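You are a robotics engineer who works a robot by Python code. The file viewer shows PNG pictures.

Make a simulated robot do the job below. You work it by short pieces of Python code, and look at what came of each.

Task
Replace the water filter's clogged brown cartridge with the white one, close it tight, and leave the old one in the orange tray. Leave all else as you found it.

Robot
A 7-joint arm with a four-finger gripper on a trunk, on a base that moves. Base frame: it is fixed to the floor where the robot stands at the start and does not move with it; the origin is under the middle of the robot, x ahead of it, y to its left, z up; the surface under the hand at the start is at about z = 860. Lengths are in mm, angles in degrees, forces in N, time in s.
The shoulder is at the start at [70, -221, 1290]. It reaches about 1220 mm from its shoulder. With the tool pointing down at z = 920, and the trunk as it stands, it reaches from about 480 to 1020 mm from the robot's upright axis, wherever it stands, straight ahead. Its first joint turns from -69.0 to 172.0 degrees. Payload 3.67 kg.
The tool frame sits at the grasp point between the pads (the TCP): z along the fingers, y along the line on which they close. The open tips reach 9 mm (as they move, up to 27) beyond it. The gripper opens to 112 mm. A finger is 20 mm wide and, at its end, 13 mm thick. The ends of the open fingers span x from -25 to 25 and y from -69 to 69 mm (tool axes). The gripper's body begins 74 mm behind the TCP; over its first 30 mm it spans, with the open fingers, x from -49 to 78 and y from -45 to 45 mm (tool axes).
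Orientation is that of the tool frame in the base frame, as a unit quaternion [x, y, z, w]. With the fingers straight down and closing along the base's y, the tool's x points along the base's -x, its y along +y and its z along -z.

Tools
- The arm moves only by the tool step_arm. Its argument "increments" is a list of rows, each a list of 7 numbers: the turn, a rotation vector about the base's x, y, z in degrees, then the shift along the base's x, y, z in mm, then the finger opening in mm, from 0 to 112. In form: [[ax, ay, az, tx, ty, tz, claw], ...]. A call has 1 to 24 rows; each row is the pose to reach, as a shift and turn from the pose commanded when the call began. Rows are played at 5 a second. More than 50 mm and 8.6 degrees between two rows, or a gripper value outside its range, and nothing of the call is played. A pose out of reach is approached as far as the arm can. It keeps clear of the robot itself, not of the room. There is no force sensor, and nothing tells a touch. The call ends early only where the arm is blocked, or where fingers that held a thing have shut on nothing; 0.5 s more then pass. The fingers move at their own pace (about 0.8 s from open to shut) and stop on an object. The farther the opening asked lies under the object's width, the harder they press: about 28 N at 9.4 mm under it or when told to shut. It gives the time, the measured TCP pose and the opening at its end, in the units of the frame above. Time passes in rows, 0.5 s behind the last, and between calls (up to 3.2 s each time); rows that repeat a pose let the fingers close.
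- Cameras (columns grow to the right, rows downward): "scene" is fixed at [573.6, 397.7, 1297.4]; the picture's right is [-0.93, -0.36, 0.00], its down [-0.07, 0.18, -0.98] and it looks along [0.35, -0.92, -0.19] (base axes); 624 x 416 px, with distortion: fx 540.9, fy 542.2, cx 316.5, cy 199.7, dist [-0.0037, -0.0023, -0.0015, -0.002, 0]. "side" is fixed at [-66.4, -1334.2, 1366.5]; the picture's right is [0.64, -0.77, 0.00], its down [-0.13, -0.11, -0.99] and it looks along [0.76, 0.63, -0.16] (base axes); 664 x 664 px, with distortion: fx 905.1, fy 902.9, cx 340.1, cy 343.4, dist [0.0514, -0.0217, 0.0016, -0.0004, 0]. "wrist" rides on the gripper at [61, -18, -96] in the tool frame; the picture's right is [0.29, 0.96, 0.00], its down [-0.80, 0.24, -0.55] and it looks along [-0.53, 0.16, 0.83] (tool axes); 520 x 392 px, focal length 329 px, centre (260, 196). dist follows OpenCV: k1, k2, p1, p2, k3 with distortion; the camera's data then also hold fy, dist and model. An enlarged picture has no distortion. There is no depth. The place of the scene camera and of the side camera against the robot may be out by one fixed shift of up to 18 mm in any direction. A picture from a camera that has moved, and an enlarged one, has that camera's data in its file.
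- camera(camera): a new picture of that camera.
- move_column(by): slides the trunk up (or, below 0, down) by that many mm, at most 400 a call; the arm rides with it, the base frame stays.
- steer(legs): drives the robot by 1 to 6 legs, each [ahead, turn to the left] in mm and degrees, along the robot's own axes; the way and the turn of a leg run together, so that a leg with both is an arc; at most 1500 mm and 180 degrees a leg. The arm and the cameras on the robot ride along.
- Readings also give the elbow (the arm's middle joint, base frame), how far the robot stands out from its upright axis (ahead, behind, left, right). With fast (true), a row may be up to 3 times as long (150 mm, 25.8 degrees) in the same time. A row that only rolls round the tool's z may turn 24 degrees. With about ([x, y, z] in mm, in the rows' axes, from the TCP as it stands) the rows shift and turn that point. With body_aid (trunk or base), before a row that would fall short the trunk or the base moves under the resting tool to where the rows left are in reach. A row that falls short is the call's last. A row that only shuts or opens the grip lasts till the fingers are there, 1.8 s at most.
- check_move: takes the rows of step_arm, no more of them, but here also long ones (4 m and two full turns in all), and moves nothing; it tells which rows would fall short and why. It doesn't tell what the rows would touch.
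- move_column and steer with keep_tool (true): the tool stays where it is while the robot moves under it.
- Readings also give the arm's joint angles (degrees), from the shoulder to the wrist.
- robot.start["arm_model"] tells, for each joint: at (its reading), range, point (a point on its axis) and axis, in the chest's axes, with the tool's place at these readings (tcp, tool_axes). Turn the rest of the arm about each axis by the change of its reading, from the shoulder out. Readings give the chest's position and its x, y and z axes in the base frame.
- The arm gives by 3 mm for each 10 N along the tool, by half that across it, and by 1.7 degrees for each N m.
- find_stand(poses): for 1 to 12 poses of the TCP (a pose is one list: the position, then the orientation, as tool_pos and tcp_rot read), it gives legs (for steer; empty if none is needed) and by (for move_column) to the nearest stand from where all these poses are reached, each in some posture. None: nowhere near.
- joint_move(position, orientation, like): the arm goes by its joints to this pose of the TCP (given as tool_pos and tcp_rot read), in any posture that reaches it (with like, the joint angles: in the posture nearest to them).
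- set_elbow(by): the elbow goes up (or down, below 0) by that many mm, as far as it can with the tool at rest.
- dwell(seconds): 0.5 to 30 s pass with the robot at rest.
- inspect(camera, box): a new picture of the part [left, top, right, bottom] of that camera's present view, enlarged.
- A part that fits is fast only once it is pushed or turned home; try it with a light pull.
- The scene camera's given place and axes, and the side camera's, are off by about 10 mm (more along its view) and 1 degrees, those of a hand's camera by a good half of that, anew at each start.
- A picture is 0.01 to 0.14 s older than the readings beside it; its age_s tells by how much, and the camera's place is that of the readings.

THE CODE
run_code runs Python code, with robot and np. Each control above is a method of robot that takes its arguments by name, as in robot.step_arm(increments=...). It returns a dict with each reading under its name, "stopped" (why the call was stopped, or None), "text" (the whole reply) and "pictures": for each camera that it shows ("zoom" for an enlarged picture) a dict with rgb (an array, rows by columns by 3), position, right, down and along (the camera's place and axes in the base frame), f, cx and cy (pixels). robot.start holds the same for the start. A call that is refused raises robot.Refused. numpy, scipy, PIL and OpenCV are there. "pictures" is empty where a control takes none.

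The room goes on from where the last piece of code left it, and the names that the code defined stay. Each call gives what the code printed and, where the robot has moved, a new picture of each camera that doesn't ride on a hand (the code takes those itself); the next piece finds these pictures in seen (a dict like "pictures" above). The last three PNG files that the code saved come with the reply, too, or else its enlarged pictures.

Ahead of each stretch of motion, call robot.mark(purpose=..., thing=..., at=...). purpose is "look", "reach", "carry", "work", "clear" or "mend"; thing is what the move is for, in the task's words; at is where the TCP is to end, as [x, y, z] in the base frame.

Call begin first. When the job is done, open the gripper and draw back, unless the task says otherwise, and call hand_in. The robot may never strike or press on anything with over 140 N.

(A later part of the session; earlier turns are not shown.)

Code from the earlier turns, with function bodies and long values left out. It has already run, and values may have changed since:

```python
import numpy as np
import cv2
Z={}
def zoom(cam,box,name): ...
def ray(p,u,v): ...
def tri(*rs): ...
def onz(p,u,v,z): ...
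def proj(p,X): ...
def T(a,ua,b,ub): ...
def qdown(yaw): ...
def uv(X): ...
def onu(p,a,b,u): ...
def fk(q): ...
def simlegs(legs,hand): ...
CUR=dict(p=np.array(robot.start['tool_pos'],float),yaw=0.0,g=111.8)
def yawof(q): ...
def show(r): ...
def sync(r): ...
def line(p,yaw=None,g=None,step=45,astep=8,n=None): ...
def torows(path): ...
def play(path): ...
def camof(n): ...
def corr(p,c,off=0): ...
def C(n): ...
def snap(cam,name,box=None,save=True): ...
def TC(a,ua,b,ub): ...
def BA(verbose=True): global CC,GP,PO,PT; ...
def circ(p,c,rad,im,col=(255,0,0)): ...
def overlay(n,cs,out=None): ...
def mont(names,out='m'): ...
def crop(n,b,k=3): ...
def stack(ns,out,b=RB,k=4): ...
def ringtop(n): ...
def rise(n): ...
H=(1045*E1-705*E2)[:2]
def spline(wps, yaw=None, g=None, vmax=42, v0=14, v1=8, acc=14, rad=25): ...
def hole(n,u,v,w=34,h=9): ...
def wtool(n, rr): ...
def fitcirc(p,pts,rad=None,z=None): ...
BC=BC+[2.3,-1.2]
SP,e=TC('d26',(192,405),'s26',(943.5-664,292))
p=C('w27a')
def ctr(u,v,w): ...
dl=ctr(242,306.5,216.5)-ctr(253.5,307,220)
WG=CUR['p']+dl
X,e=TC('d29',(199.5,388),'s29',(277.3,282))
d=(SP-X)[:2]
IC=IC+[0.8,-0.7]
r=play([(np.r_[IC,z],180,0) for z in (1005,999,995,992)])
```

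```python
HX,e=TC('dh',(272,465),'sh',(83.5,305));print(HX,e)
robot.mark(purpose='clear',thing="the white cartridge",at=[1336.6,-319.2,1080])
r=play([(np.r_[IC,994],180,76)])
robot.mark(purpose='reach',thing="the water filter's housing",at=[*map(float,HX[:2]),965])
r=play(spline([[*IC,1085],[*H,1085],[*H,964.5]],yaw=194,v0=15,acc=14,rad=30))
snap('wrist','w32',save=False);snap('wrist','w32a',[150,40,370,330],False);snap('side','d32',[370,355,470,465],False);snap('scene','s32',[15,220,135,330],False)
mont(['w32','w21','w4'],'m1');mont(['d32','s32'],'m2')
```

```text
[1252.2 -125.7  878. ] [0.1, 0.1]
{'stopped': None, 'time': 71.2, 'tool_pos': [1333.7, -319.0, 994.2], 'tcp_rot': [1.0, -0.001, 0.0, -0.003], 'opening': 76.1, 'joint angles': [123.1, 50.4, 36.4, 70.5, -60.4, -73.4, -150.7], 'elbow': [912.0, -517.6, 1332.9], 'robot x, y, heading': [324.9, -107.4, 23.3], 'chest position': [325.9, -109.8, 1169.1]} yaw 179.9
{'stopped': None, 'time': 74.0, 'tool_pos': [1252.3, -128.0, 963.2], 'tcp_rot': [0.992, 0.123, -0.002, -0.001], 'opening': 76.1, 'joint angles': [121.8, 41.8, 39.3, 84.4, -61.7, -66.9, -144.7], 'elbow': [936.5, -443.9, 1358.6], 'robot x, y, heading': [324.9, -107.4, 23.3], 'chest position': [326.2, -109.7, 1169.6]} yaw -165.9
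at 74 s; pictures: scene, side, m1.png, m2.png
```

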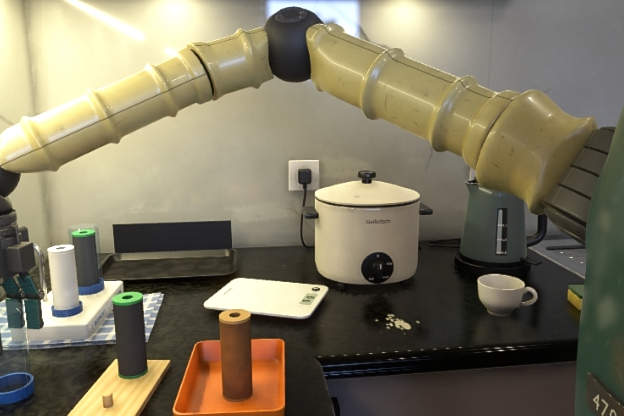

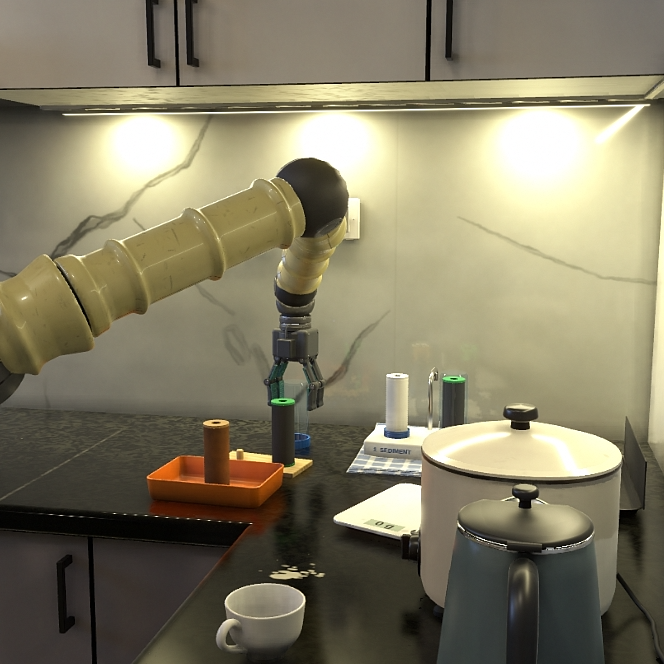

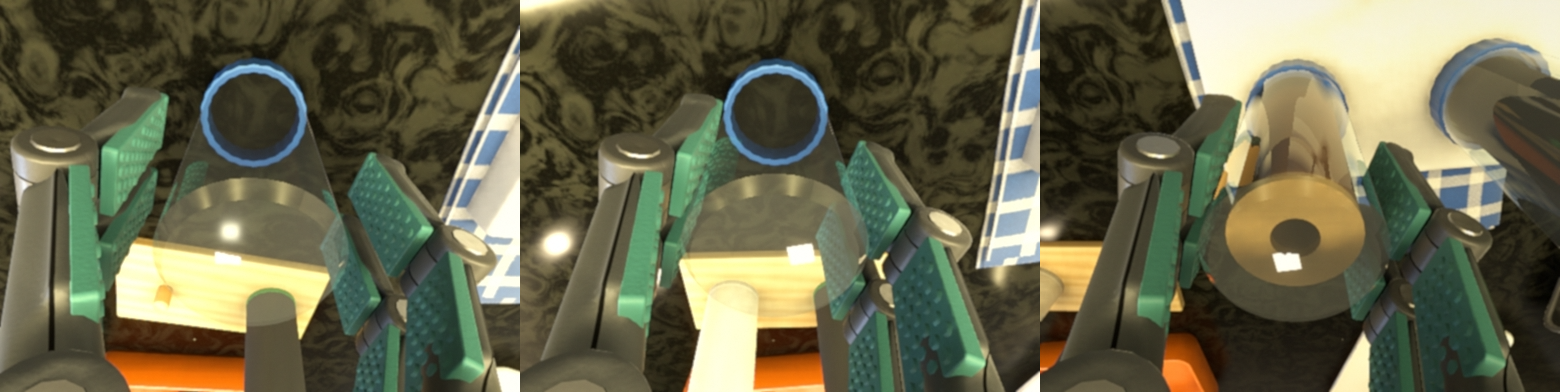

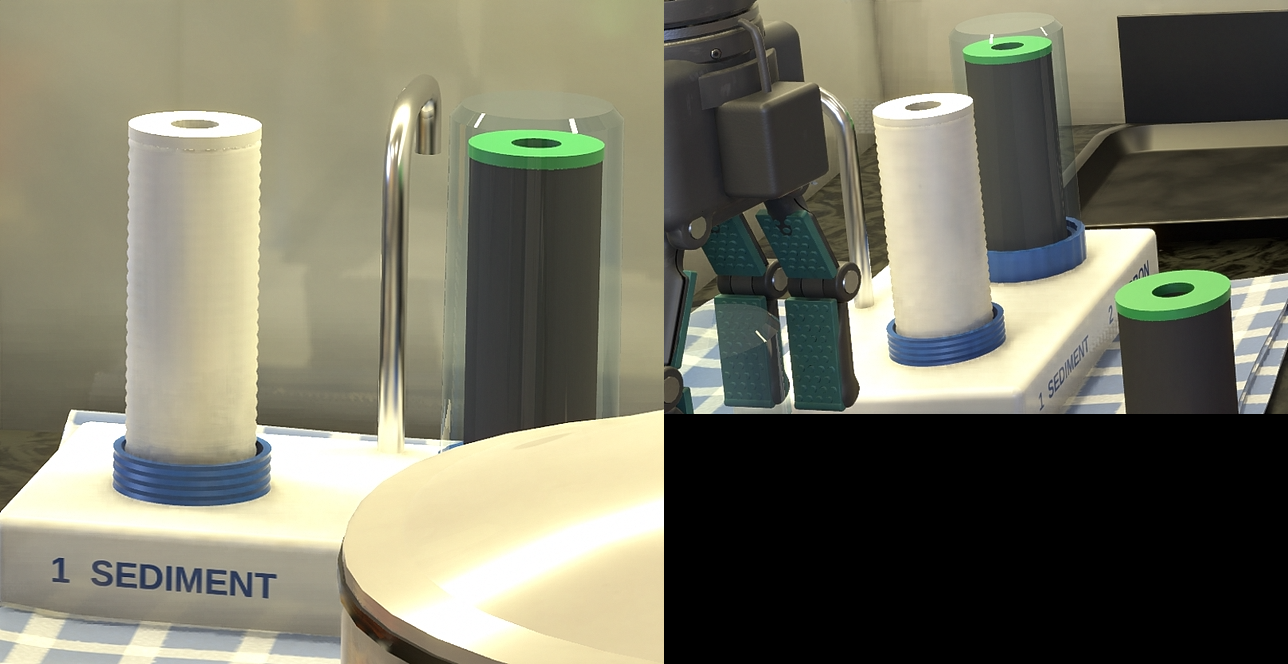

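```python
HG=H+[-0.7,1.2]
r=play([(np.r_[HG,965],194,66),(np.r_[HG,965],194,0)])
assert 51<r['opening']<57
snap('wrist','w33',save=False)
FC=np.array([1338.0,-319.8])
path=spline([[*HG,1155],[*FC,1155],[*FC,1129]],v0=14,acc=14,v1=8,rad=25)
c=robot.check_move(increments=torows(path));print(c['text'])
if 'every row' in c['text']:
    robot.mark(purpose='carry',thing="the water filter's housing",at=[1336.6,-319.2,1009])
    r=play(path)
    snap('wrist','w34',save=False);snap('side','d34',[345,290,455,400],False);snap('scene','s34',[0,150,130,270],False)
    mont(['w34','d34','s34'],'m1')
```

```text
{'stopped': None, 'time': 75.0, 'tool_pos': [1250.9, -125.9, 964.0], 'tcp_rot': [0.992, 0.123, -0.003, -0.002], 'opening': 54.8, 'joint angles': [121.9, 41.7, 39.3, 84.4, -61.5, -66.9, -144.6], 'elbow': [933.9, -444.3, 1357.8], 'robot x, y, heading': [325.0, -107.4, 23.3], 'chest position': [325.9, -109.8, 1169.6]} yaw -165.9
every row is in reach
{'stopped': None, 'time': 78.0, 'tool_pos': [1337.2, -321.3, 1128.7], 'tcp_rot': [0.992, 0.123, -0.003, -0.002], 'opening': 54.8, 'joint angles': [129.3, 49.2, 40.1, 66.0, -60.1, -85.1, -166.4], 'elbow': [896.3, -513.7, 1375.5], 'robot x, y, heading': [324.9, -107.4, 23.3], 'chest position': [326.0, -110.3, 1169.6]} yaw -165.9
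at 78 s; pictures: scene, side, m1.png
```

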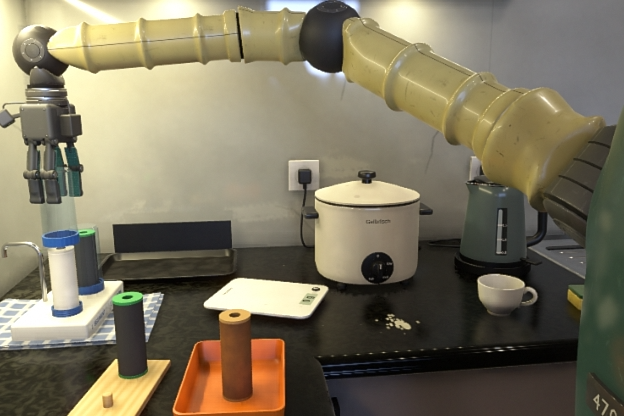

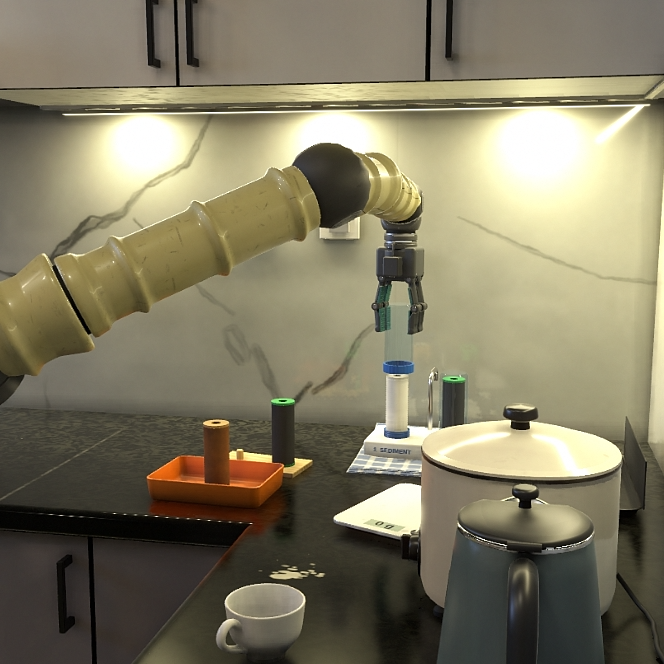

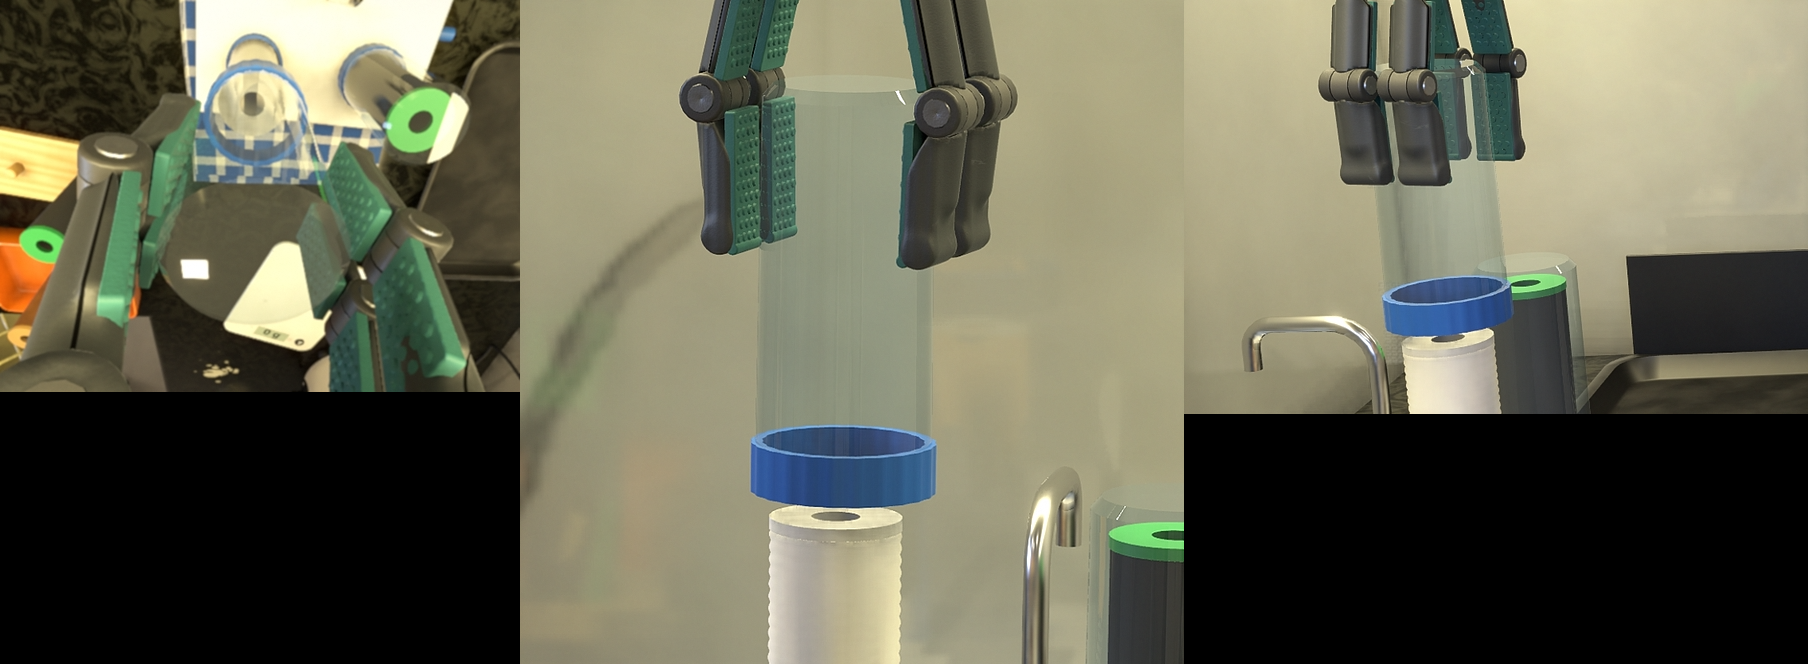

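```python
X,e=TC('d34',(843.5-520,442),'s34',(1447-1184,291));Y,e2=TC('d34',(835.5-520,516),'s34',(1448.5-1184,338));print(X,e,Y,e2,SP)
d=(SP-X)[:2];assert np.linalg.norm(d)<4
FC=FC+d
r=play([(np.r_[FC,z],194,0) for z in (1126,1118,1104,1085,1064,1044,1029,1019)])
snap('wrist','w35',save=False);snap('side','d35',[370,355,470,465],False);snap('scene','s35',[15,220,135,330],False)
print(rise('d35'));mont(['w35','d35','s35'],'m1')
```

```text
[1337.1 -321.  1042.4] [0.2, 0.2] [1336.7 -318.6 1018. ] [0.1, 0.1] [1336.6 -319.2  924.9]
{'stopped': None, 'time': 80.0, 'tool_pos': [1333.8, -319.2, 1020.5], 'tcp_rot': [0.992, 0.123, -0.003, -0.002], 'opening': 54.8, 'joint angles': [123.9, 50.8, 38.7, 70.1, -61.5, -76.6, -164.5], 'elbow': [911.0, -523.4, 1338.2], 'robot x, y, heading': [325.0, -107.4, 23.3], 'chest position': [326.3, -110.1, 1169.3]} yaw -165.9
20.17209319946181
at 80 s; pictures: scene, side, m1.png
```

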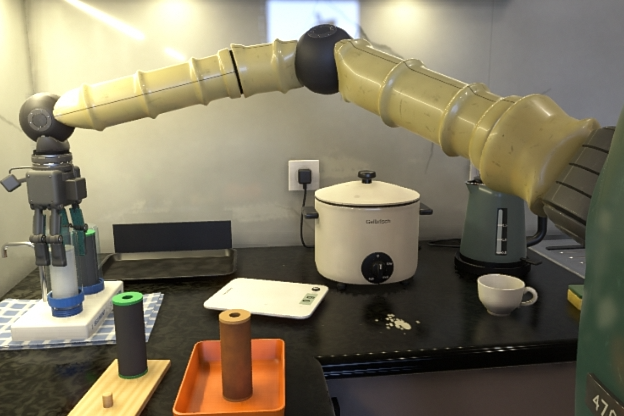

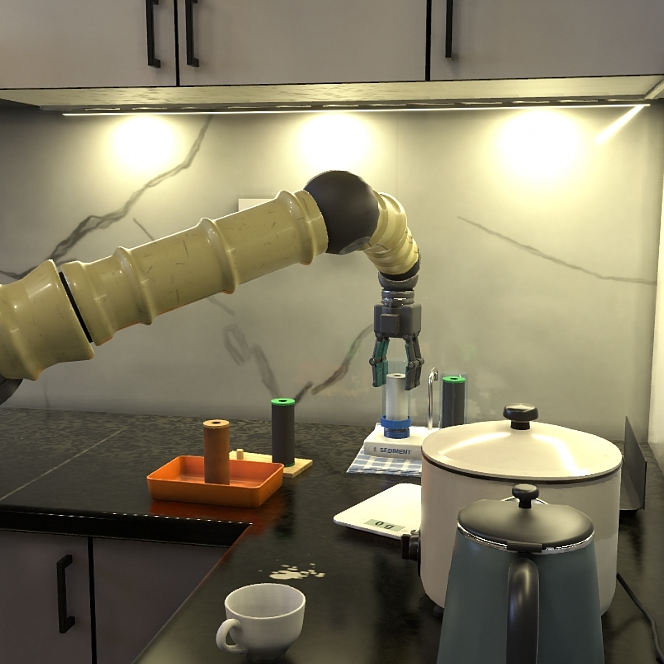

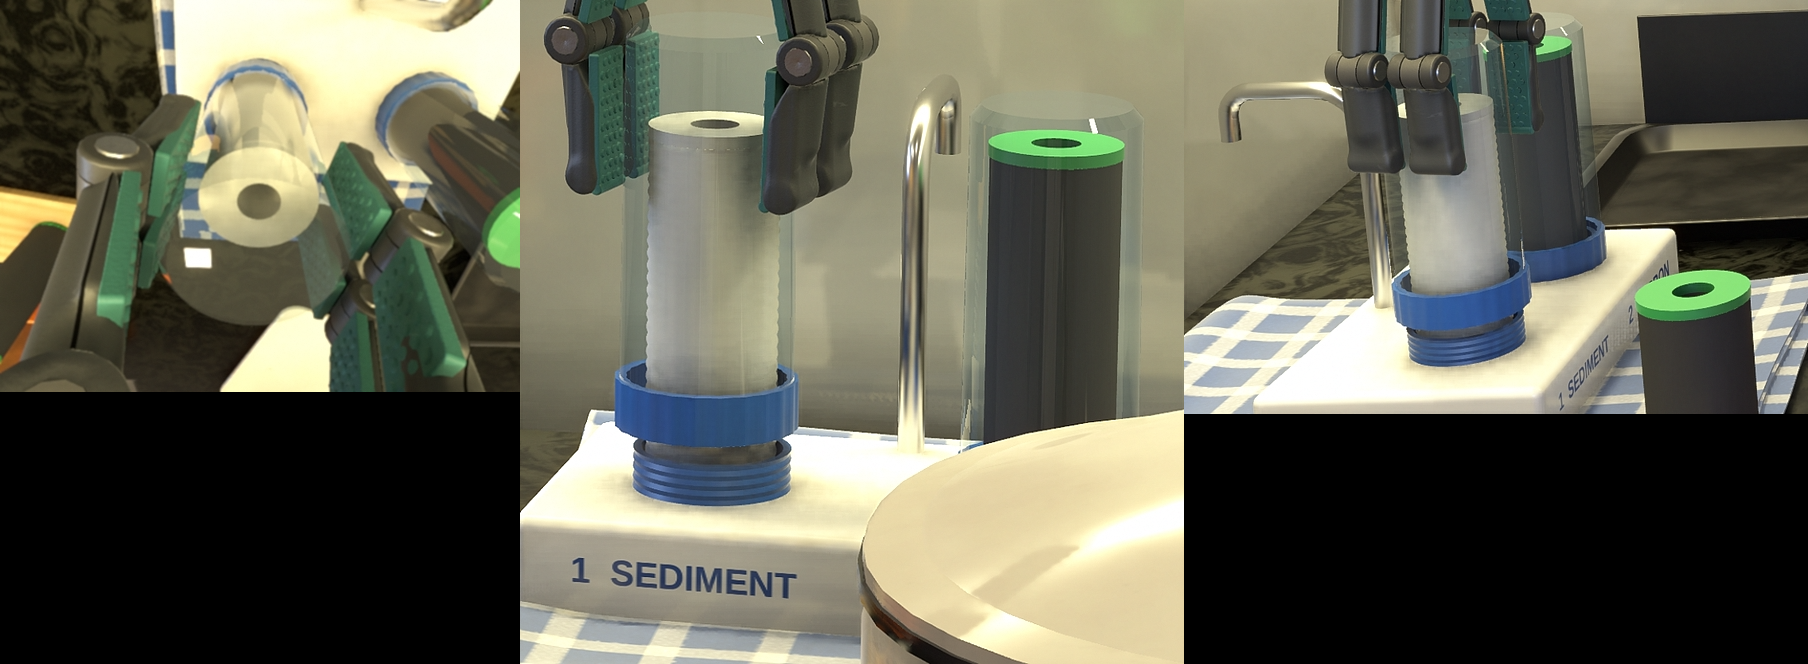

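```python
X,e=TC('d35',(187.5,379),'s35',(278,274));print(X,e,SP-X)
d=(SP-X)[:2];assert np.linalg.norm(d)<3
FC=FC+d;print(FC)
r=play([(np.r_[FC,z],194,0) for z in (1016,1012,1008,1005)])
snap('wrist','w36',save=False);snap('side','d36',[370,355,470,465],False);snap('scene','s36',[15,220,135,330],False)
print(rise('d36'));mont(['w36','d36','s36'],'m1')
```

```text
[1335.3 -318.3  934.1] [0.4, 0.4] [ 1.3 -0.9 -9.2]
[1338.7 -318.9]
{'stopped': None, 'time': 81.1, 'tool_pos': [1336.3, -319.4, 1010.0], 'tcp_rot': [0.992, 0.123, -0.002, -0.002], 'opening': 54.4, 'joint angles': [123.0, 50.8, 38.5, 69.8, -61.4, -75.6, -164.8], 'elbow': [911.6, -522.2, 1337.9], 'robot x, y, heading': [324.9, -107.4, 23.3], 'chest position': [325.7, -110.5, 1170.4]} yaw -165.9
8.643776694792704
at 81 s; pictures: scene, side, m1.png
```

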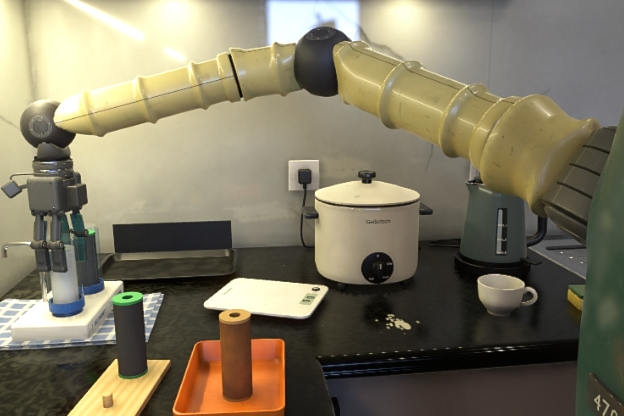

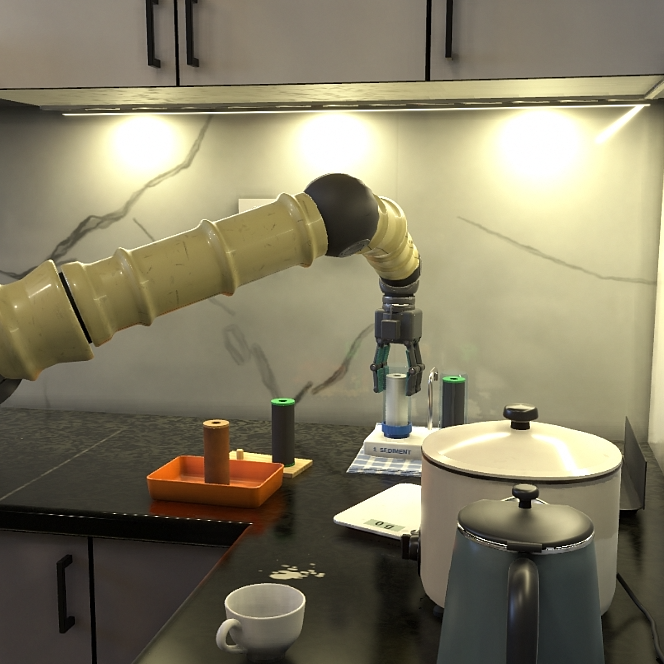

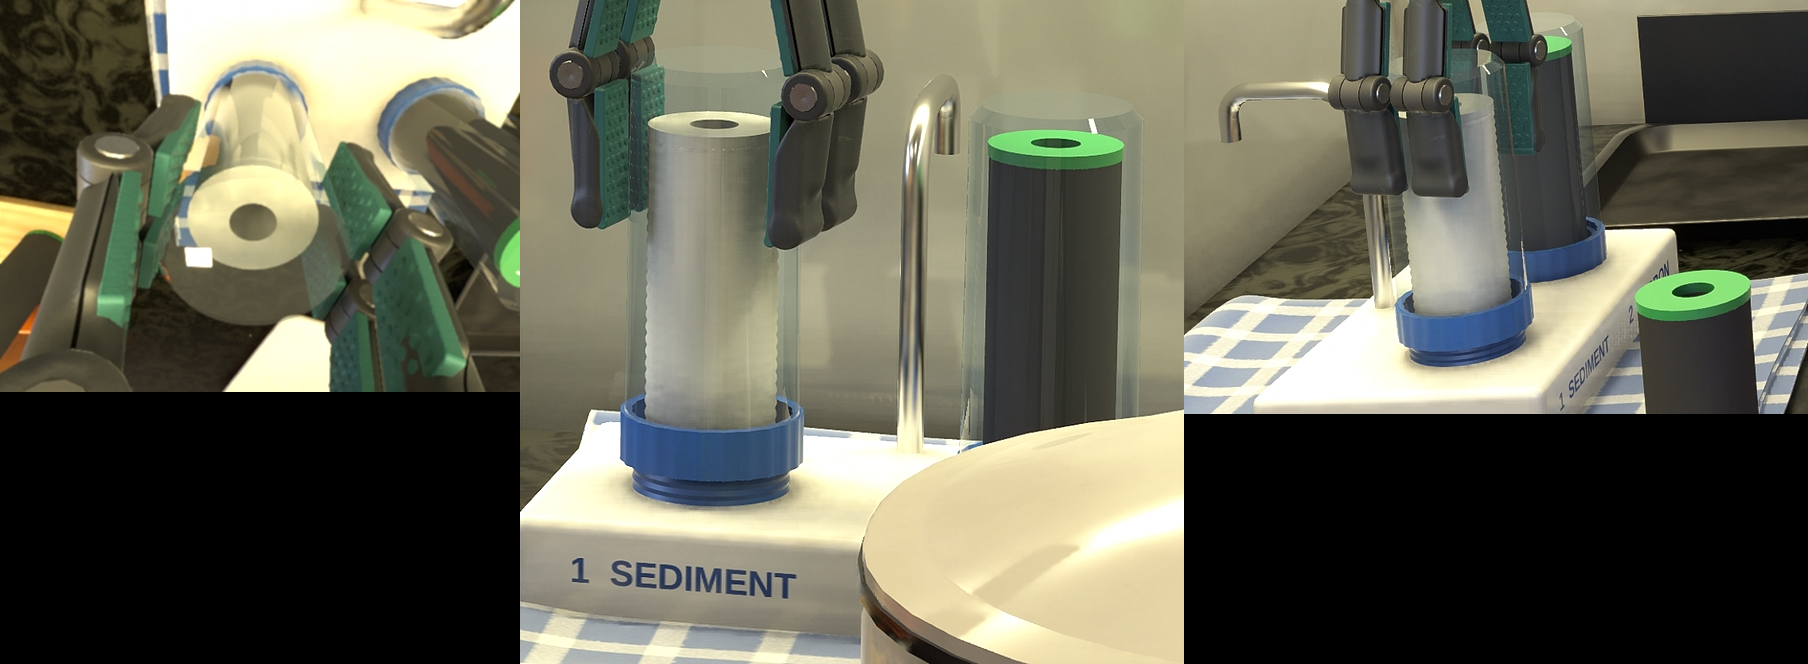

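```python
robot.mark(purpose='work',thing="the water filter's housing",at=[1336.6,-319.2,1006])
path=line([*(FC+[-0.4,0]),1003],-190,0,astep=22)
c=robot.check_move(increments=torows(path));print(c['text'])
if 'every row' in c['text']:
    r=play(path)
    snap('wrist','w37',save=False);snap('side','d37',[370,355,470,465],False);snap('scene','s37',[15,220,135,330],False)
    print(rise('d37'));mont(['w37','d37','s37'],'m1')
```

```text
every row is in reach
{'stopped': None, 'time': 85.3, 'tool_pos': [1336.6, -319.1, 1005.5], 'tcp_rot': [0.996, -0.089, -0.001, -0.008], 'opening': 53.9, 'joint angles': [124.6, 8.5, -34.6, 70.1, 28.1, -60.9, 171.4], 'elbow': [918.0, -202.3, 1434.7], 'robot x, y, heading': [324.9, -107.5, 23.3], 'chest position': [325.4, -111.4, 1170.6]} yaw 169.8
5.467185207026884
at 85 s; pictures: scene, side, m1.png
```

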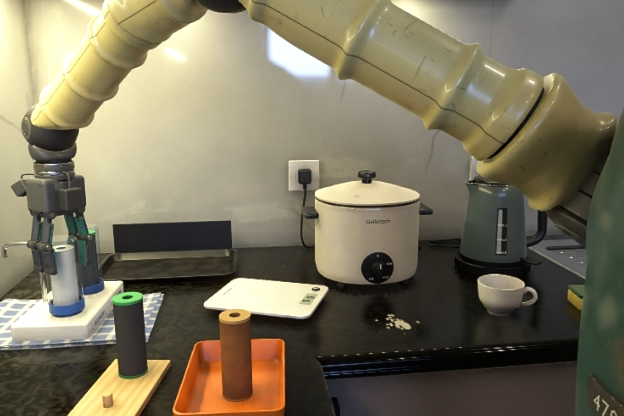

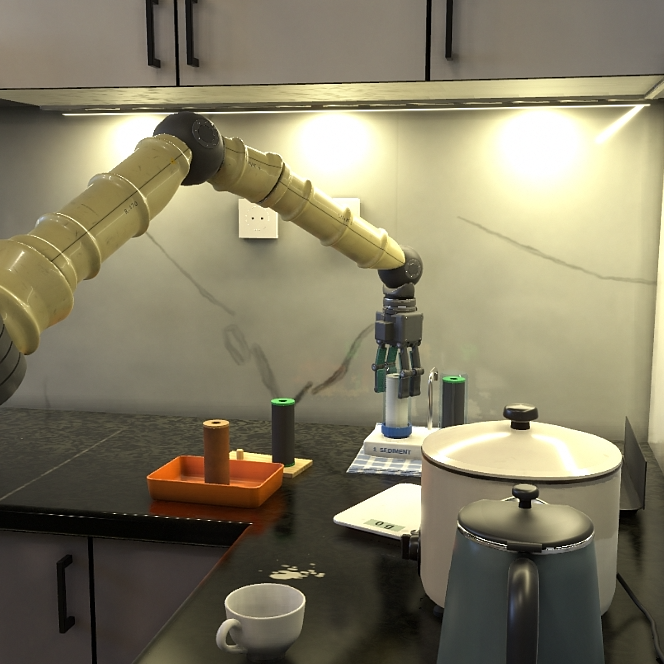

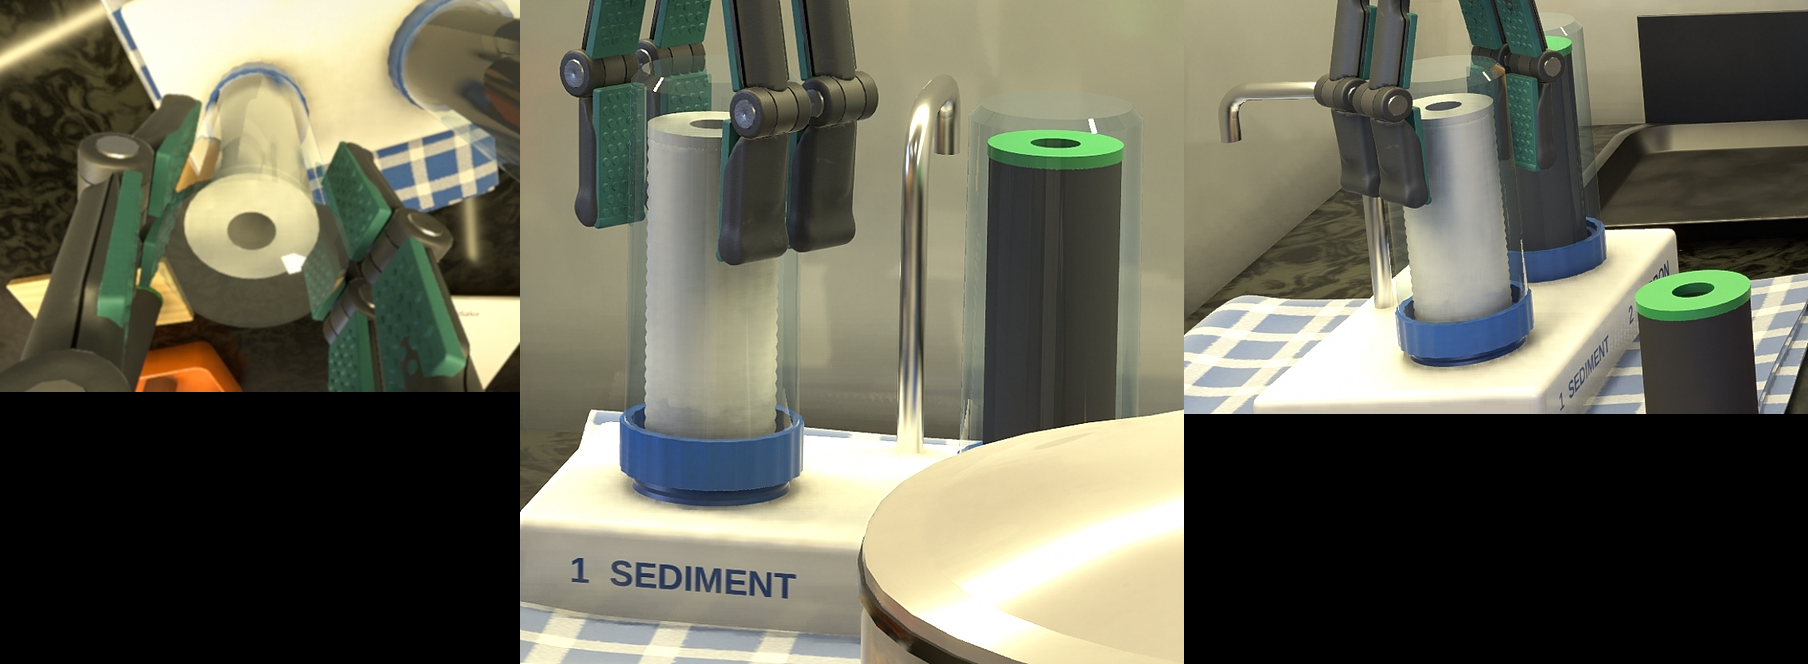

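```python
F2=FC+[-0.6,0]
robot.mark(purpose='work',thing="the water filter's housing",at=[1336.6,-319.2,1002])
path=[(np.r_[F2,1005],-190,74)]+[(np.r_[F2,1005],-190+378*i/16,74) for i in range(1,17)]+[(np.r_[F2,1005],188,0)]
r=play(path);assert not r['stopped']
r=play(line([*F2,1000.5],-186,0,astep=22.1));assert not r['stopped']
snap('side','d38',[370,355,470,465],False);print(rise('d38'));assert abs(rise('d38')-2.35)<0.4
robot.mark(purpose='work',thing="the water filter's housing",at=[1336.6,-319.2,999])
path=[(np.r_[F2,1002],-186,74)]+[(np.r_[F2,1002],-186+374*i/16,74) for i in range(1,17)]+[(np.r_[F2,1002],188,0)]
r=play(path);assert not r['stopped']
r=play(line([*F2,997],-105,0,astep=22))
snap('wrist','w39',save=False);snap('side','d39',[370,355,470,465],False);snap('scene','s39',[15,220,135,330],False)
print(rise('d39'));mont(['w39','d39','s39'],'m1')
```

```text
{'stopped': None, 'time': 90.2, 'tool_pos': [1337.1, -318.6, 1005.5], 'tcp_rot': [0.998, 0.069, -0.002, 0.001], 'opening': 54.9, 'joint angles': [125.1, 48.6, 32.8, 69.9, -57.6, -72.9, -159.8], 'elbow': [912.3, -507.2, 1353.9], 'robot x, y, heading': [324.9, -107.4, 23.3], 'chest position': [326.0, -111.1, 1170.3]} yaw -172.1
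{'stopped': None, 'time': 94.1, 'tool_pos': [1337.6, -319.2, 1002.0], 'tcp_rot': [0.998, -0.056, 0.001, -0.003], 'opening': 54.9, 'joint angles': [124.0, 7.8, -35.4, 70.2, 29.0, -60.6, 167.4], 'elbow': [917.7, -193.7, 1432.2], 'robot x, y, heading': [324.9, -107.5, 23.3], 'chest position': [325.6, -110.6, 1169.8]} yaw 173.6
2.2642187344163007
{'stopped': None, 'time': 98.8, 'tool_pos': [1334.5, -319.7, 1003.4], 'tcp_rot': [0.997, 0.071, -0.004, 0.0], 'opening': 54.7, 'joint angles': [125.4, 48.3, 31.7, 70.1, -56.7, -72.5, -160.4], 'elbow': [910.7, -508.5, 1351.0], 'robot x, y, heading': [324.9, -107.5, 23.3], 'chest position': [325.6, -111.0, 1169.6]} yaw -171.9
{'stopped': None, 'time': 102.0, 'tool_pos': [1336.7, -320.2, 1001.2], 'tcp_rot': [0.794, 0.608, 0.001, 0.002], 'opening': 53.9, 'joint angles': [128.8, 16.8, -21.0, 70.5, 7.5, -56.5, 98.4], 'elbow': [913.3, -273.9, 1452.6], 'robot x, y, heading': [324.9, -107.5, 23.3], 'chest position': [325.1, -110.6, 1170.1]} yaw -105.1
-0.227118595841866
at 102 s; pictures: scene, side, m1.png
```

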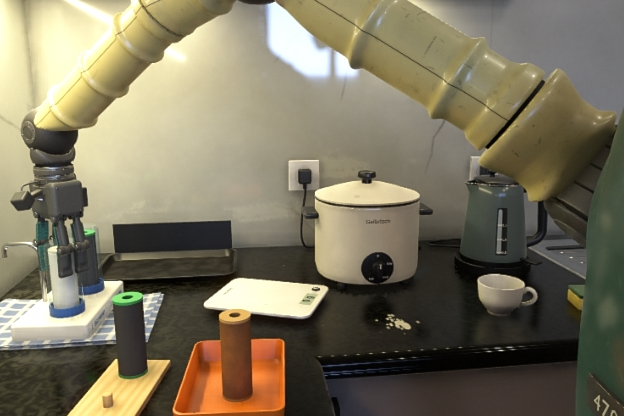

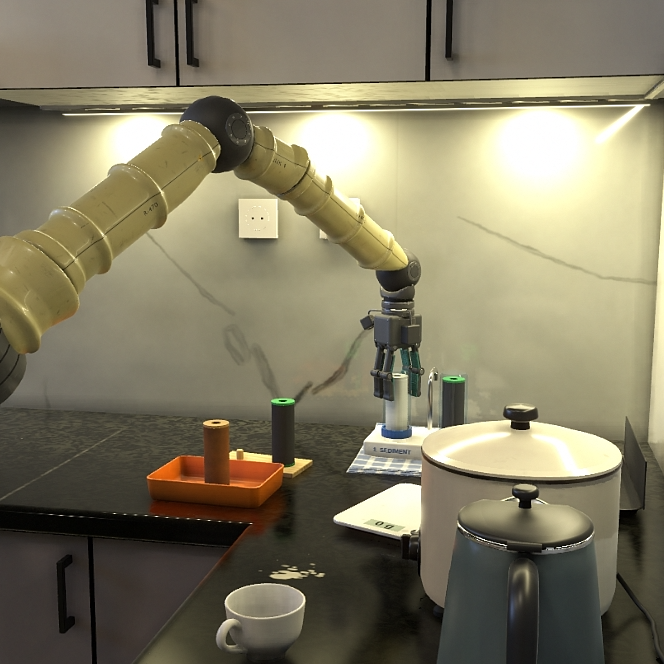

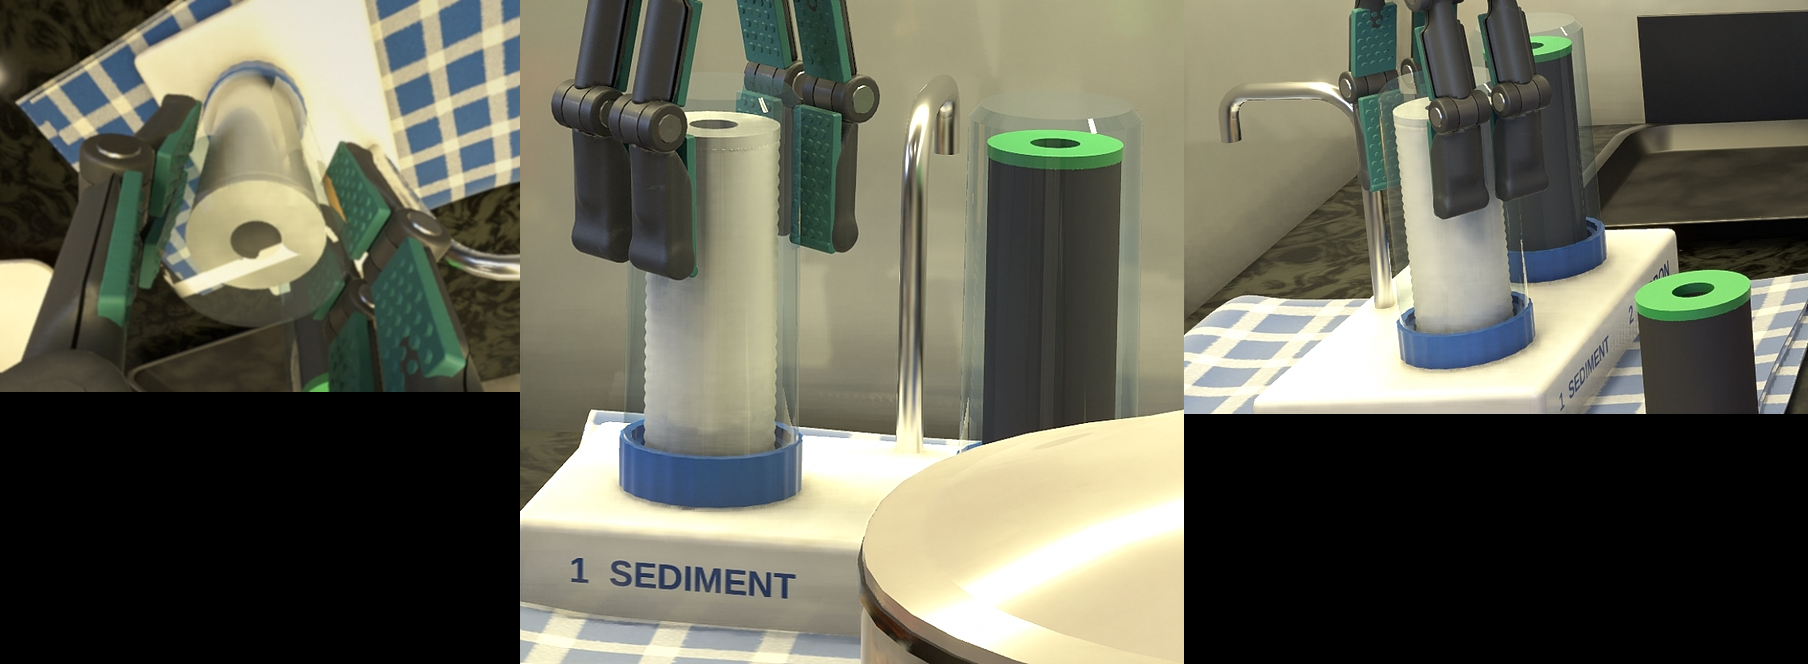

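```python
def shift(n,ref,b):
    a=cv2.cvtColor(Z[ref]['rgb'],cv2.COLOR_RGB2GRAY)[b[1]:b[3],b[0]:b[2]];m=28
    c=cv2.cvtColor(Z[n]['rgb'],cv2.COLOR_RGB2GRAY)[b[1]-m:b[3]+m,b[0]-m:b[2]+m]
    s=cv2.matchTemplate(c,a,cv2.TM_CCOEFF_NORMED);j,i=np.unravel_index(s.argmax(),s.shape);return int(i-m),int(j-m),round(float(s.max()),2)
robot.mark(purpose='work',thing="the water filter's housing",at=[1336.6,-319.2,999])
for k,ys in enumerate([(-117,-127,-134),(-139,),(-144,),(-149,)]):
    r=play([(np.r_[F2,997],y,0) for y in ys])
    n='d%d'%(40+k);snap('side',n,[370,355,470,465],False)
    lag=yawof(r['tcp_rot'])-ys[-1];sp=shift(n,'d39',[412,90,452,165]);tx=shift(n,'d39',[40,545,290,610])
    print(n,'rise',round(rise(n),2),'lag',round(lag,2),sp,tx)
    if lag>0.7 or abs(sp[0])>4 or r['stopped']: break
snap('scene','s40',[15,220,135,330],False);mont([n,'s40'],'m1')
```

```text
{'stopped': None, 'time': 103.0, 'tool_pos': [1336.8, -319.7, 1001.0], 'tcp_rot': [0.919, 0.393, 0.0, 0.0], 'opening': 53.6, 'joint angles': [127.3, 13.6, -25.7, 70.2, 14.7, -57.7, 122.8], 'elbow': [918.2, -245.3, 1448.3], 'robot x, y, heading': [325.0, -107.4, 23.3], 'chest position': [325.3, -111.0, 1170.0]} yaw -133.7
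d40 rise -0.57 lag 0.31 (0, 0, 1.0) (0, 0, 1.0)
{'stopped': None, 'time': 103.6, 'tool_pos': [1335.9, -318.6, 999.5], 'tcp_rot': [0.933, 0.359, 0.0, 0.001], 'opening': 54.0, 'joint angles': [127.1, 13.0, -26.6, 70.3, 16.0, -57.7, 126.3], 'elbow': [915.3, -242.9, 1444.1], 'robot x, y, heading': [325.0, -107.4, 23.3], 'chest position': [325.7, -111.0, 1169.9]} yaw -137.9
d41 rise -0.56 lag 1.09 (0, 0, 1.0) (0, 0, 1.0)
at 104 s; pictures: scene, side, m1.png
```

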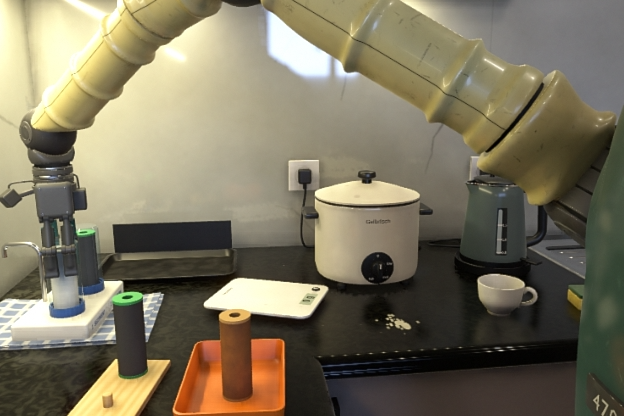

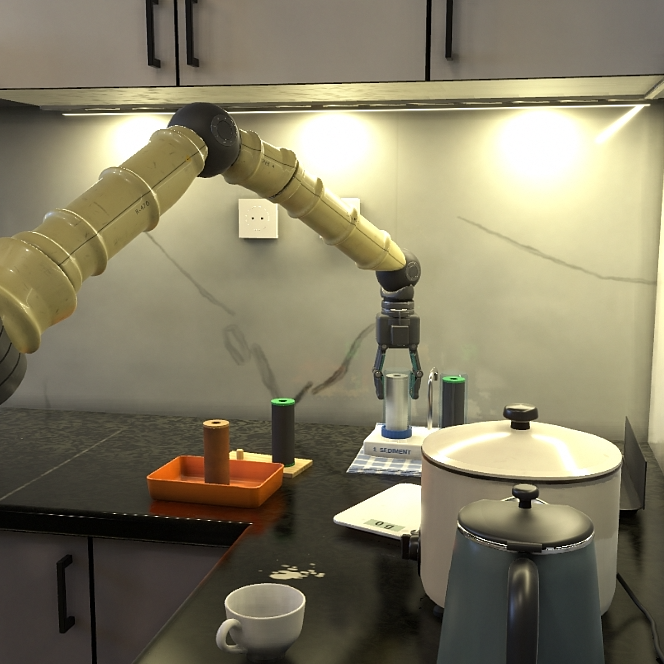

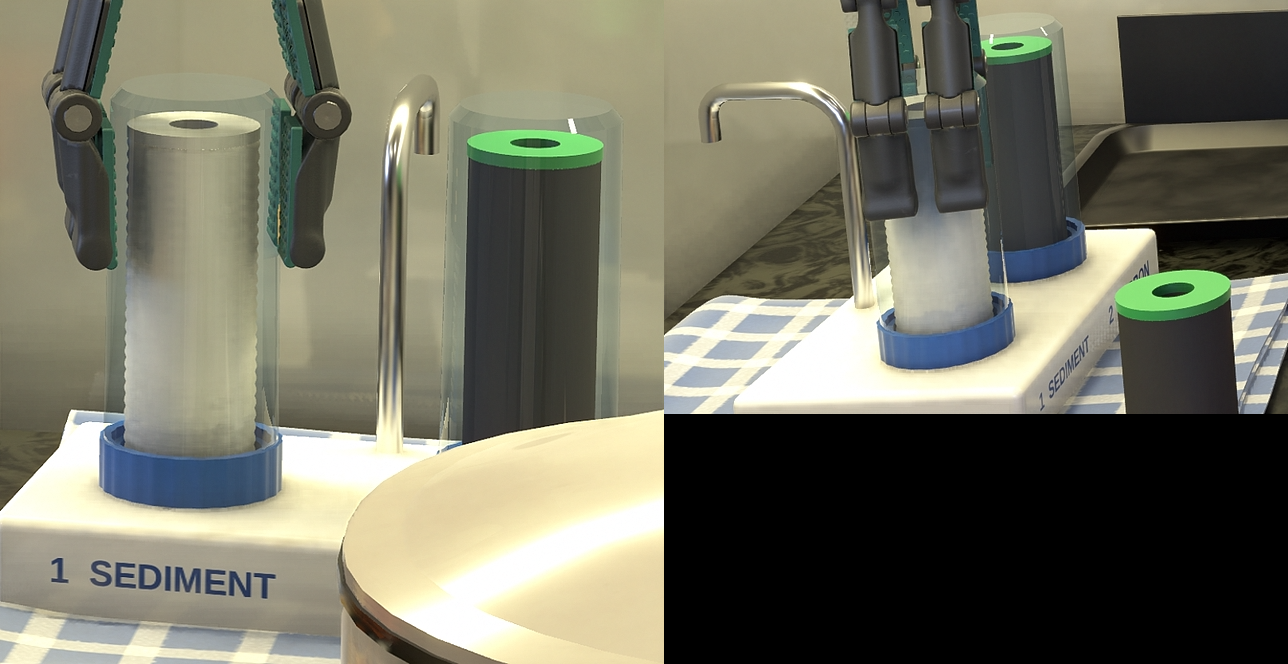

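```python
r=play([(np.r_[F2,997],-145,0)])
snap('side','d42',[370,355,470,465],False)
print('rise',rise('d42'),'lag',yawof(r['tcp_rot'])+145,shift('d42','d39',[412,90,452,165]),shift('d42','d39',[40,545,290,610]))
stack(['d1','d40','d41','d42'],'m1',b=[90,415,300,520],k=3)
```

```text
{'stopped': None, 'time': 104.3, 'tool_pos': [1335.9, -318.7, 999.1], 'tcp_rot': [0.95, 0.311, -0.002, 0.001], 'opening': 55.0, 'joint angles': [126.5, 12.4, -27.7, 70.0, 17.8, -58.4, 131.2], 'elbow': [918.2, -234.7, 1441.5], 'robot x, y, heading': [324.9, -107.5, 23.3], 'chest position': [325.4, -110.6, 1170.0]} yaw -143.7
rise -0.5527818132919922 lag 1.2535418024372689 (0, 0, 1.0) (0, 0, 1.0)
at 104 s; pictures: scene, side, m1.png
```

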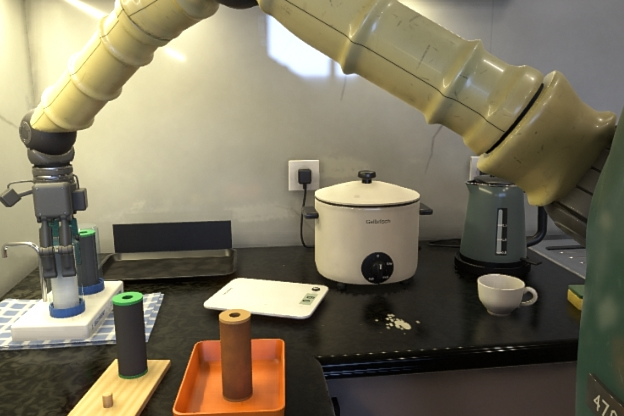

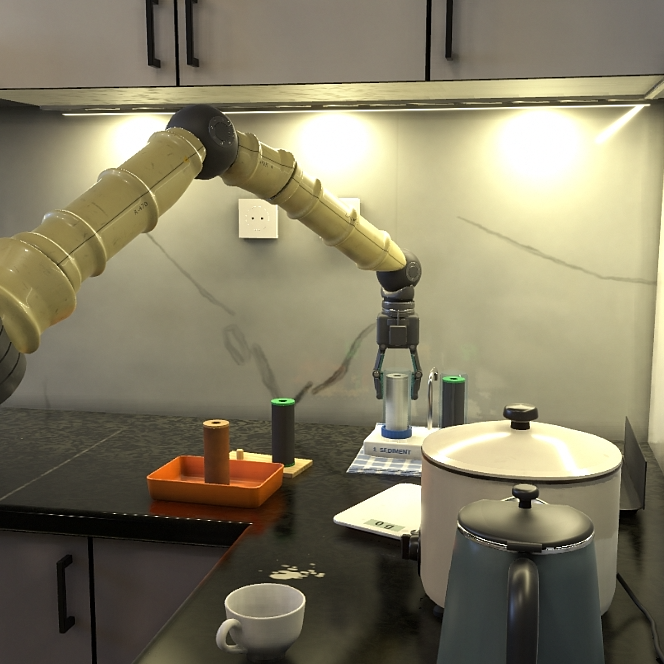

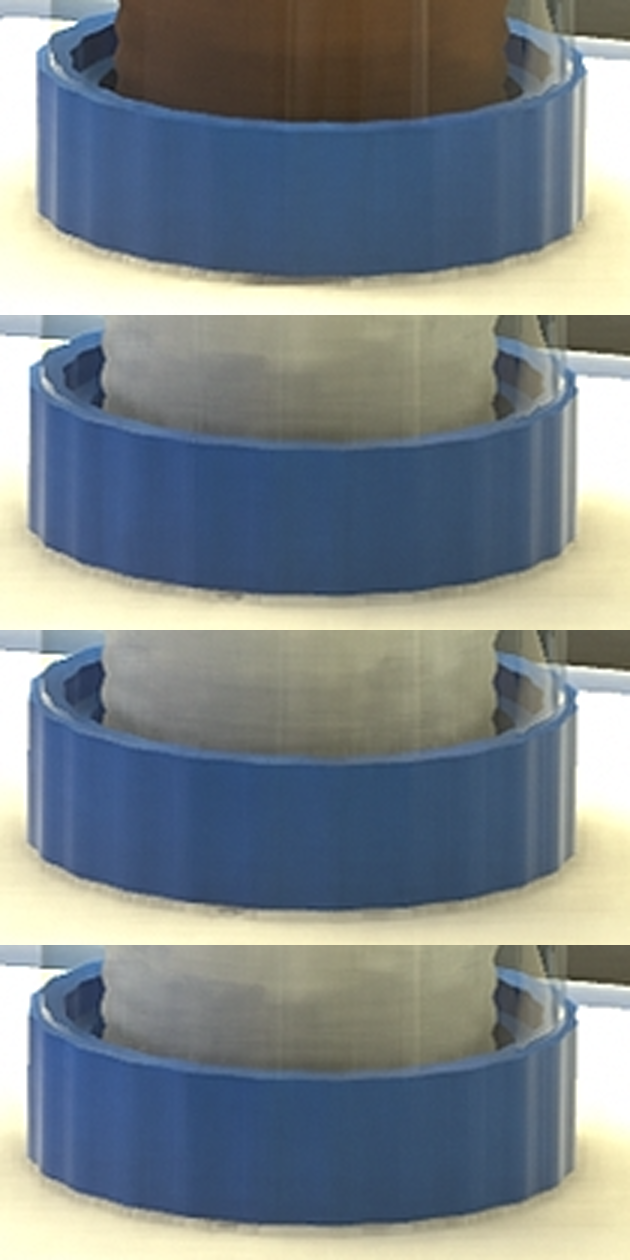

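```python
robot.mark(purpose='clear',thing="the water filter's housing",at=[1220,-320,1160])
r=play([(np.r_[F2,999],-144,80)])
r=play(spline([[*F2,1110],[1220,-320,1160]],v0=15,acc=14,v1=15,rad=35))
snap('side','d50',[340,340,500,500],False);snap('scene','s50',[0,210,310,416],False);snap('side','d51',[135,350,325,530],False);snap('side','d52',[370,355,470,465],False)
print(rise('d52'));mont(['d1','d52'],'m1');mont(['s50','d51'],'m2')
```

```text
{'stopped': None, 'time': 105.4, 'tool_pos': [1335.8, -318.5, 1000.0], 'tcp_rot': [0.951, 0.31, -0.003, 0.0], 'opening': 80.0, 'joint angles': [126.5, 12.4, -27.8, 70.0, 17.8, -58.6, 131.2], 'elbow': [918.2, -234.7, 1441.5], 'robot x, y, heading': [325.0, -107.4, 23.3], 'chest position': [325.5, -110.6, 1170.0]} yaw -143.9
{'stopped': None, 'time': 107.6, 'tool_pos': [1215.8, -321.7, 1161.4], 'tcp_rot': [0.951, 0.31, -0.003, 0.0], 'opening': 80.0, 'joint angles': [146.4, 5.1, -32.4, 88.0, 15.4, -61.6, 129.6], 'elbow': [791.8, -225.1, 1581.7], 'robot x, y, heading': [325.0, -107.4, 23.3], 'chest position': [325.6, -110.6, 1169.4]} yaw -143.9
-0.48248909649074334
at 108 s; pictures: scene, side, m1.png, m2.png
```

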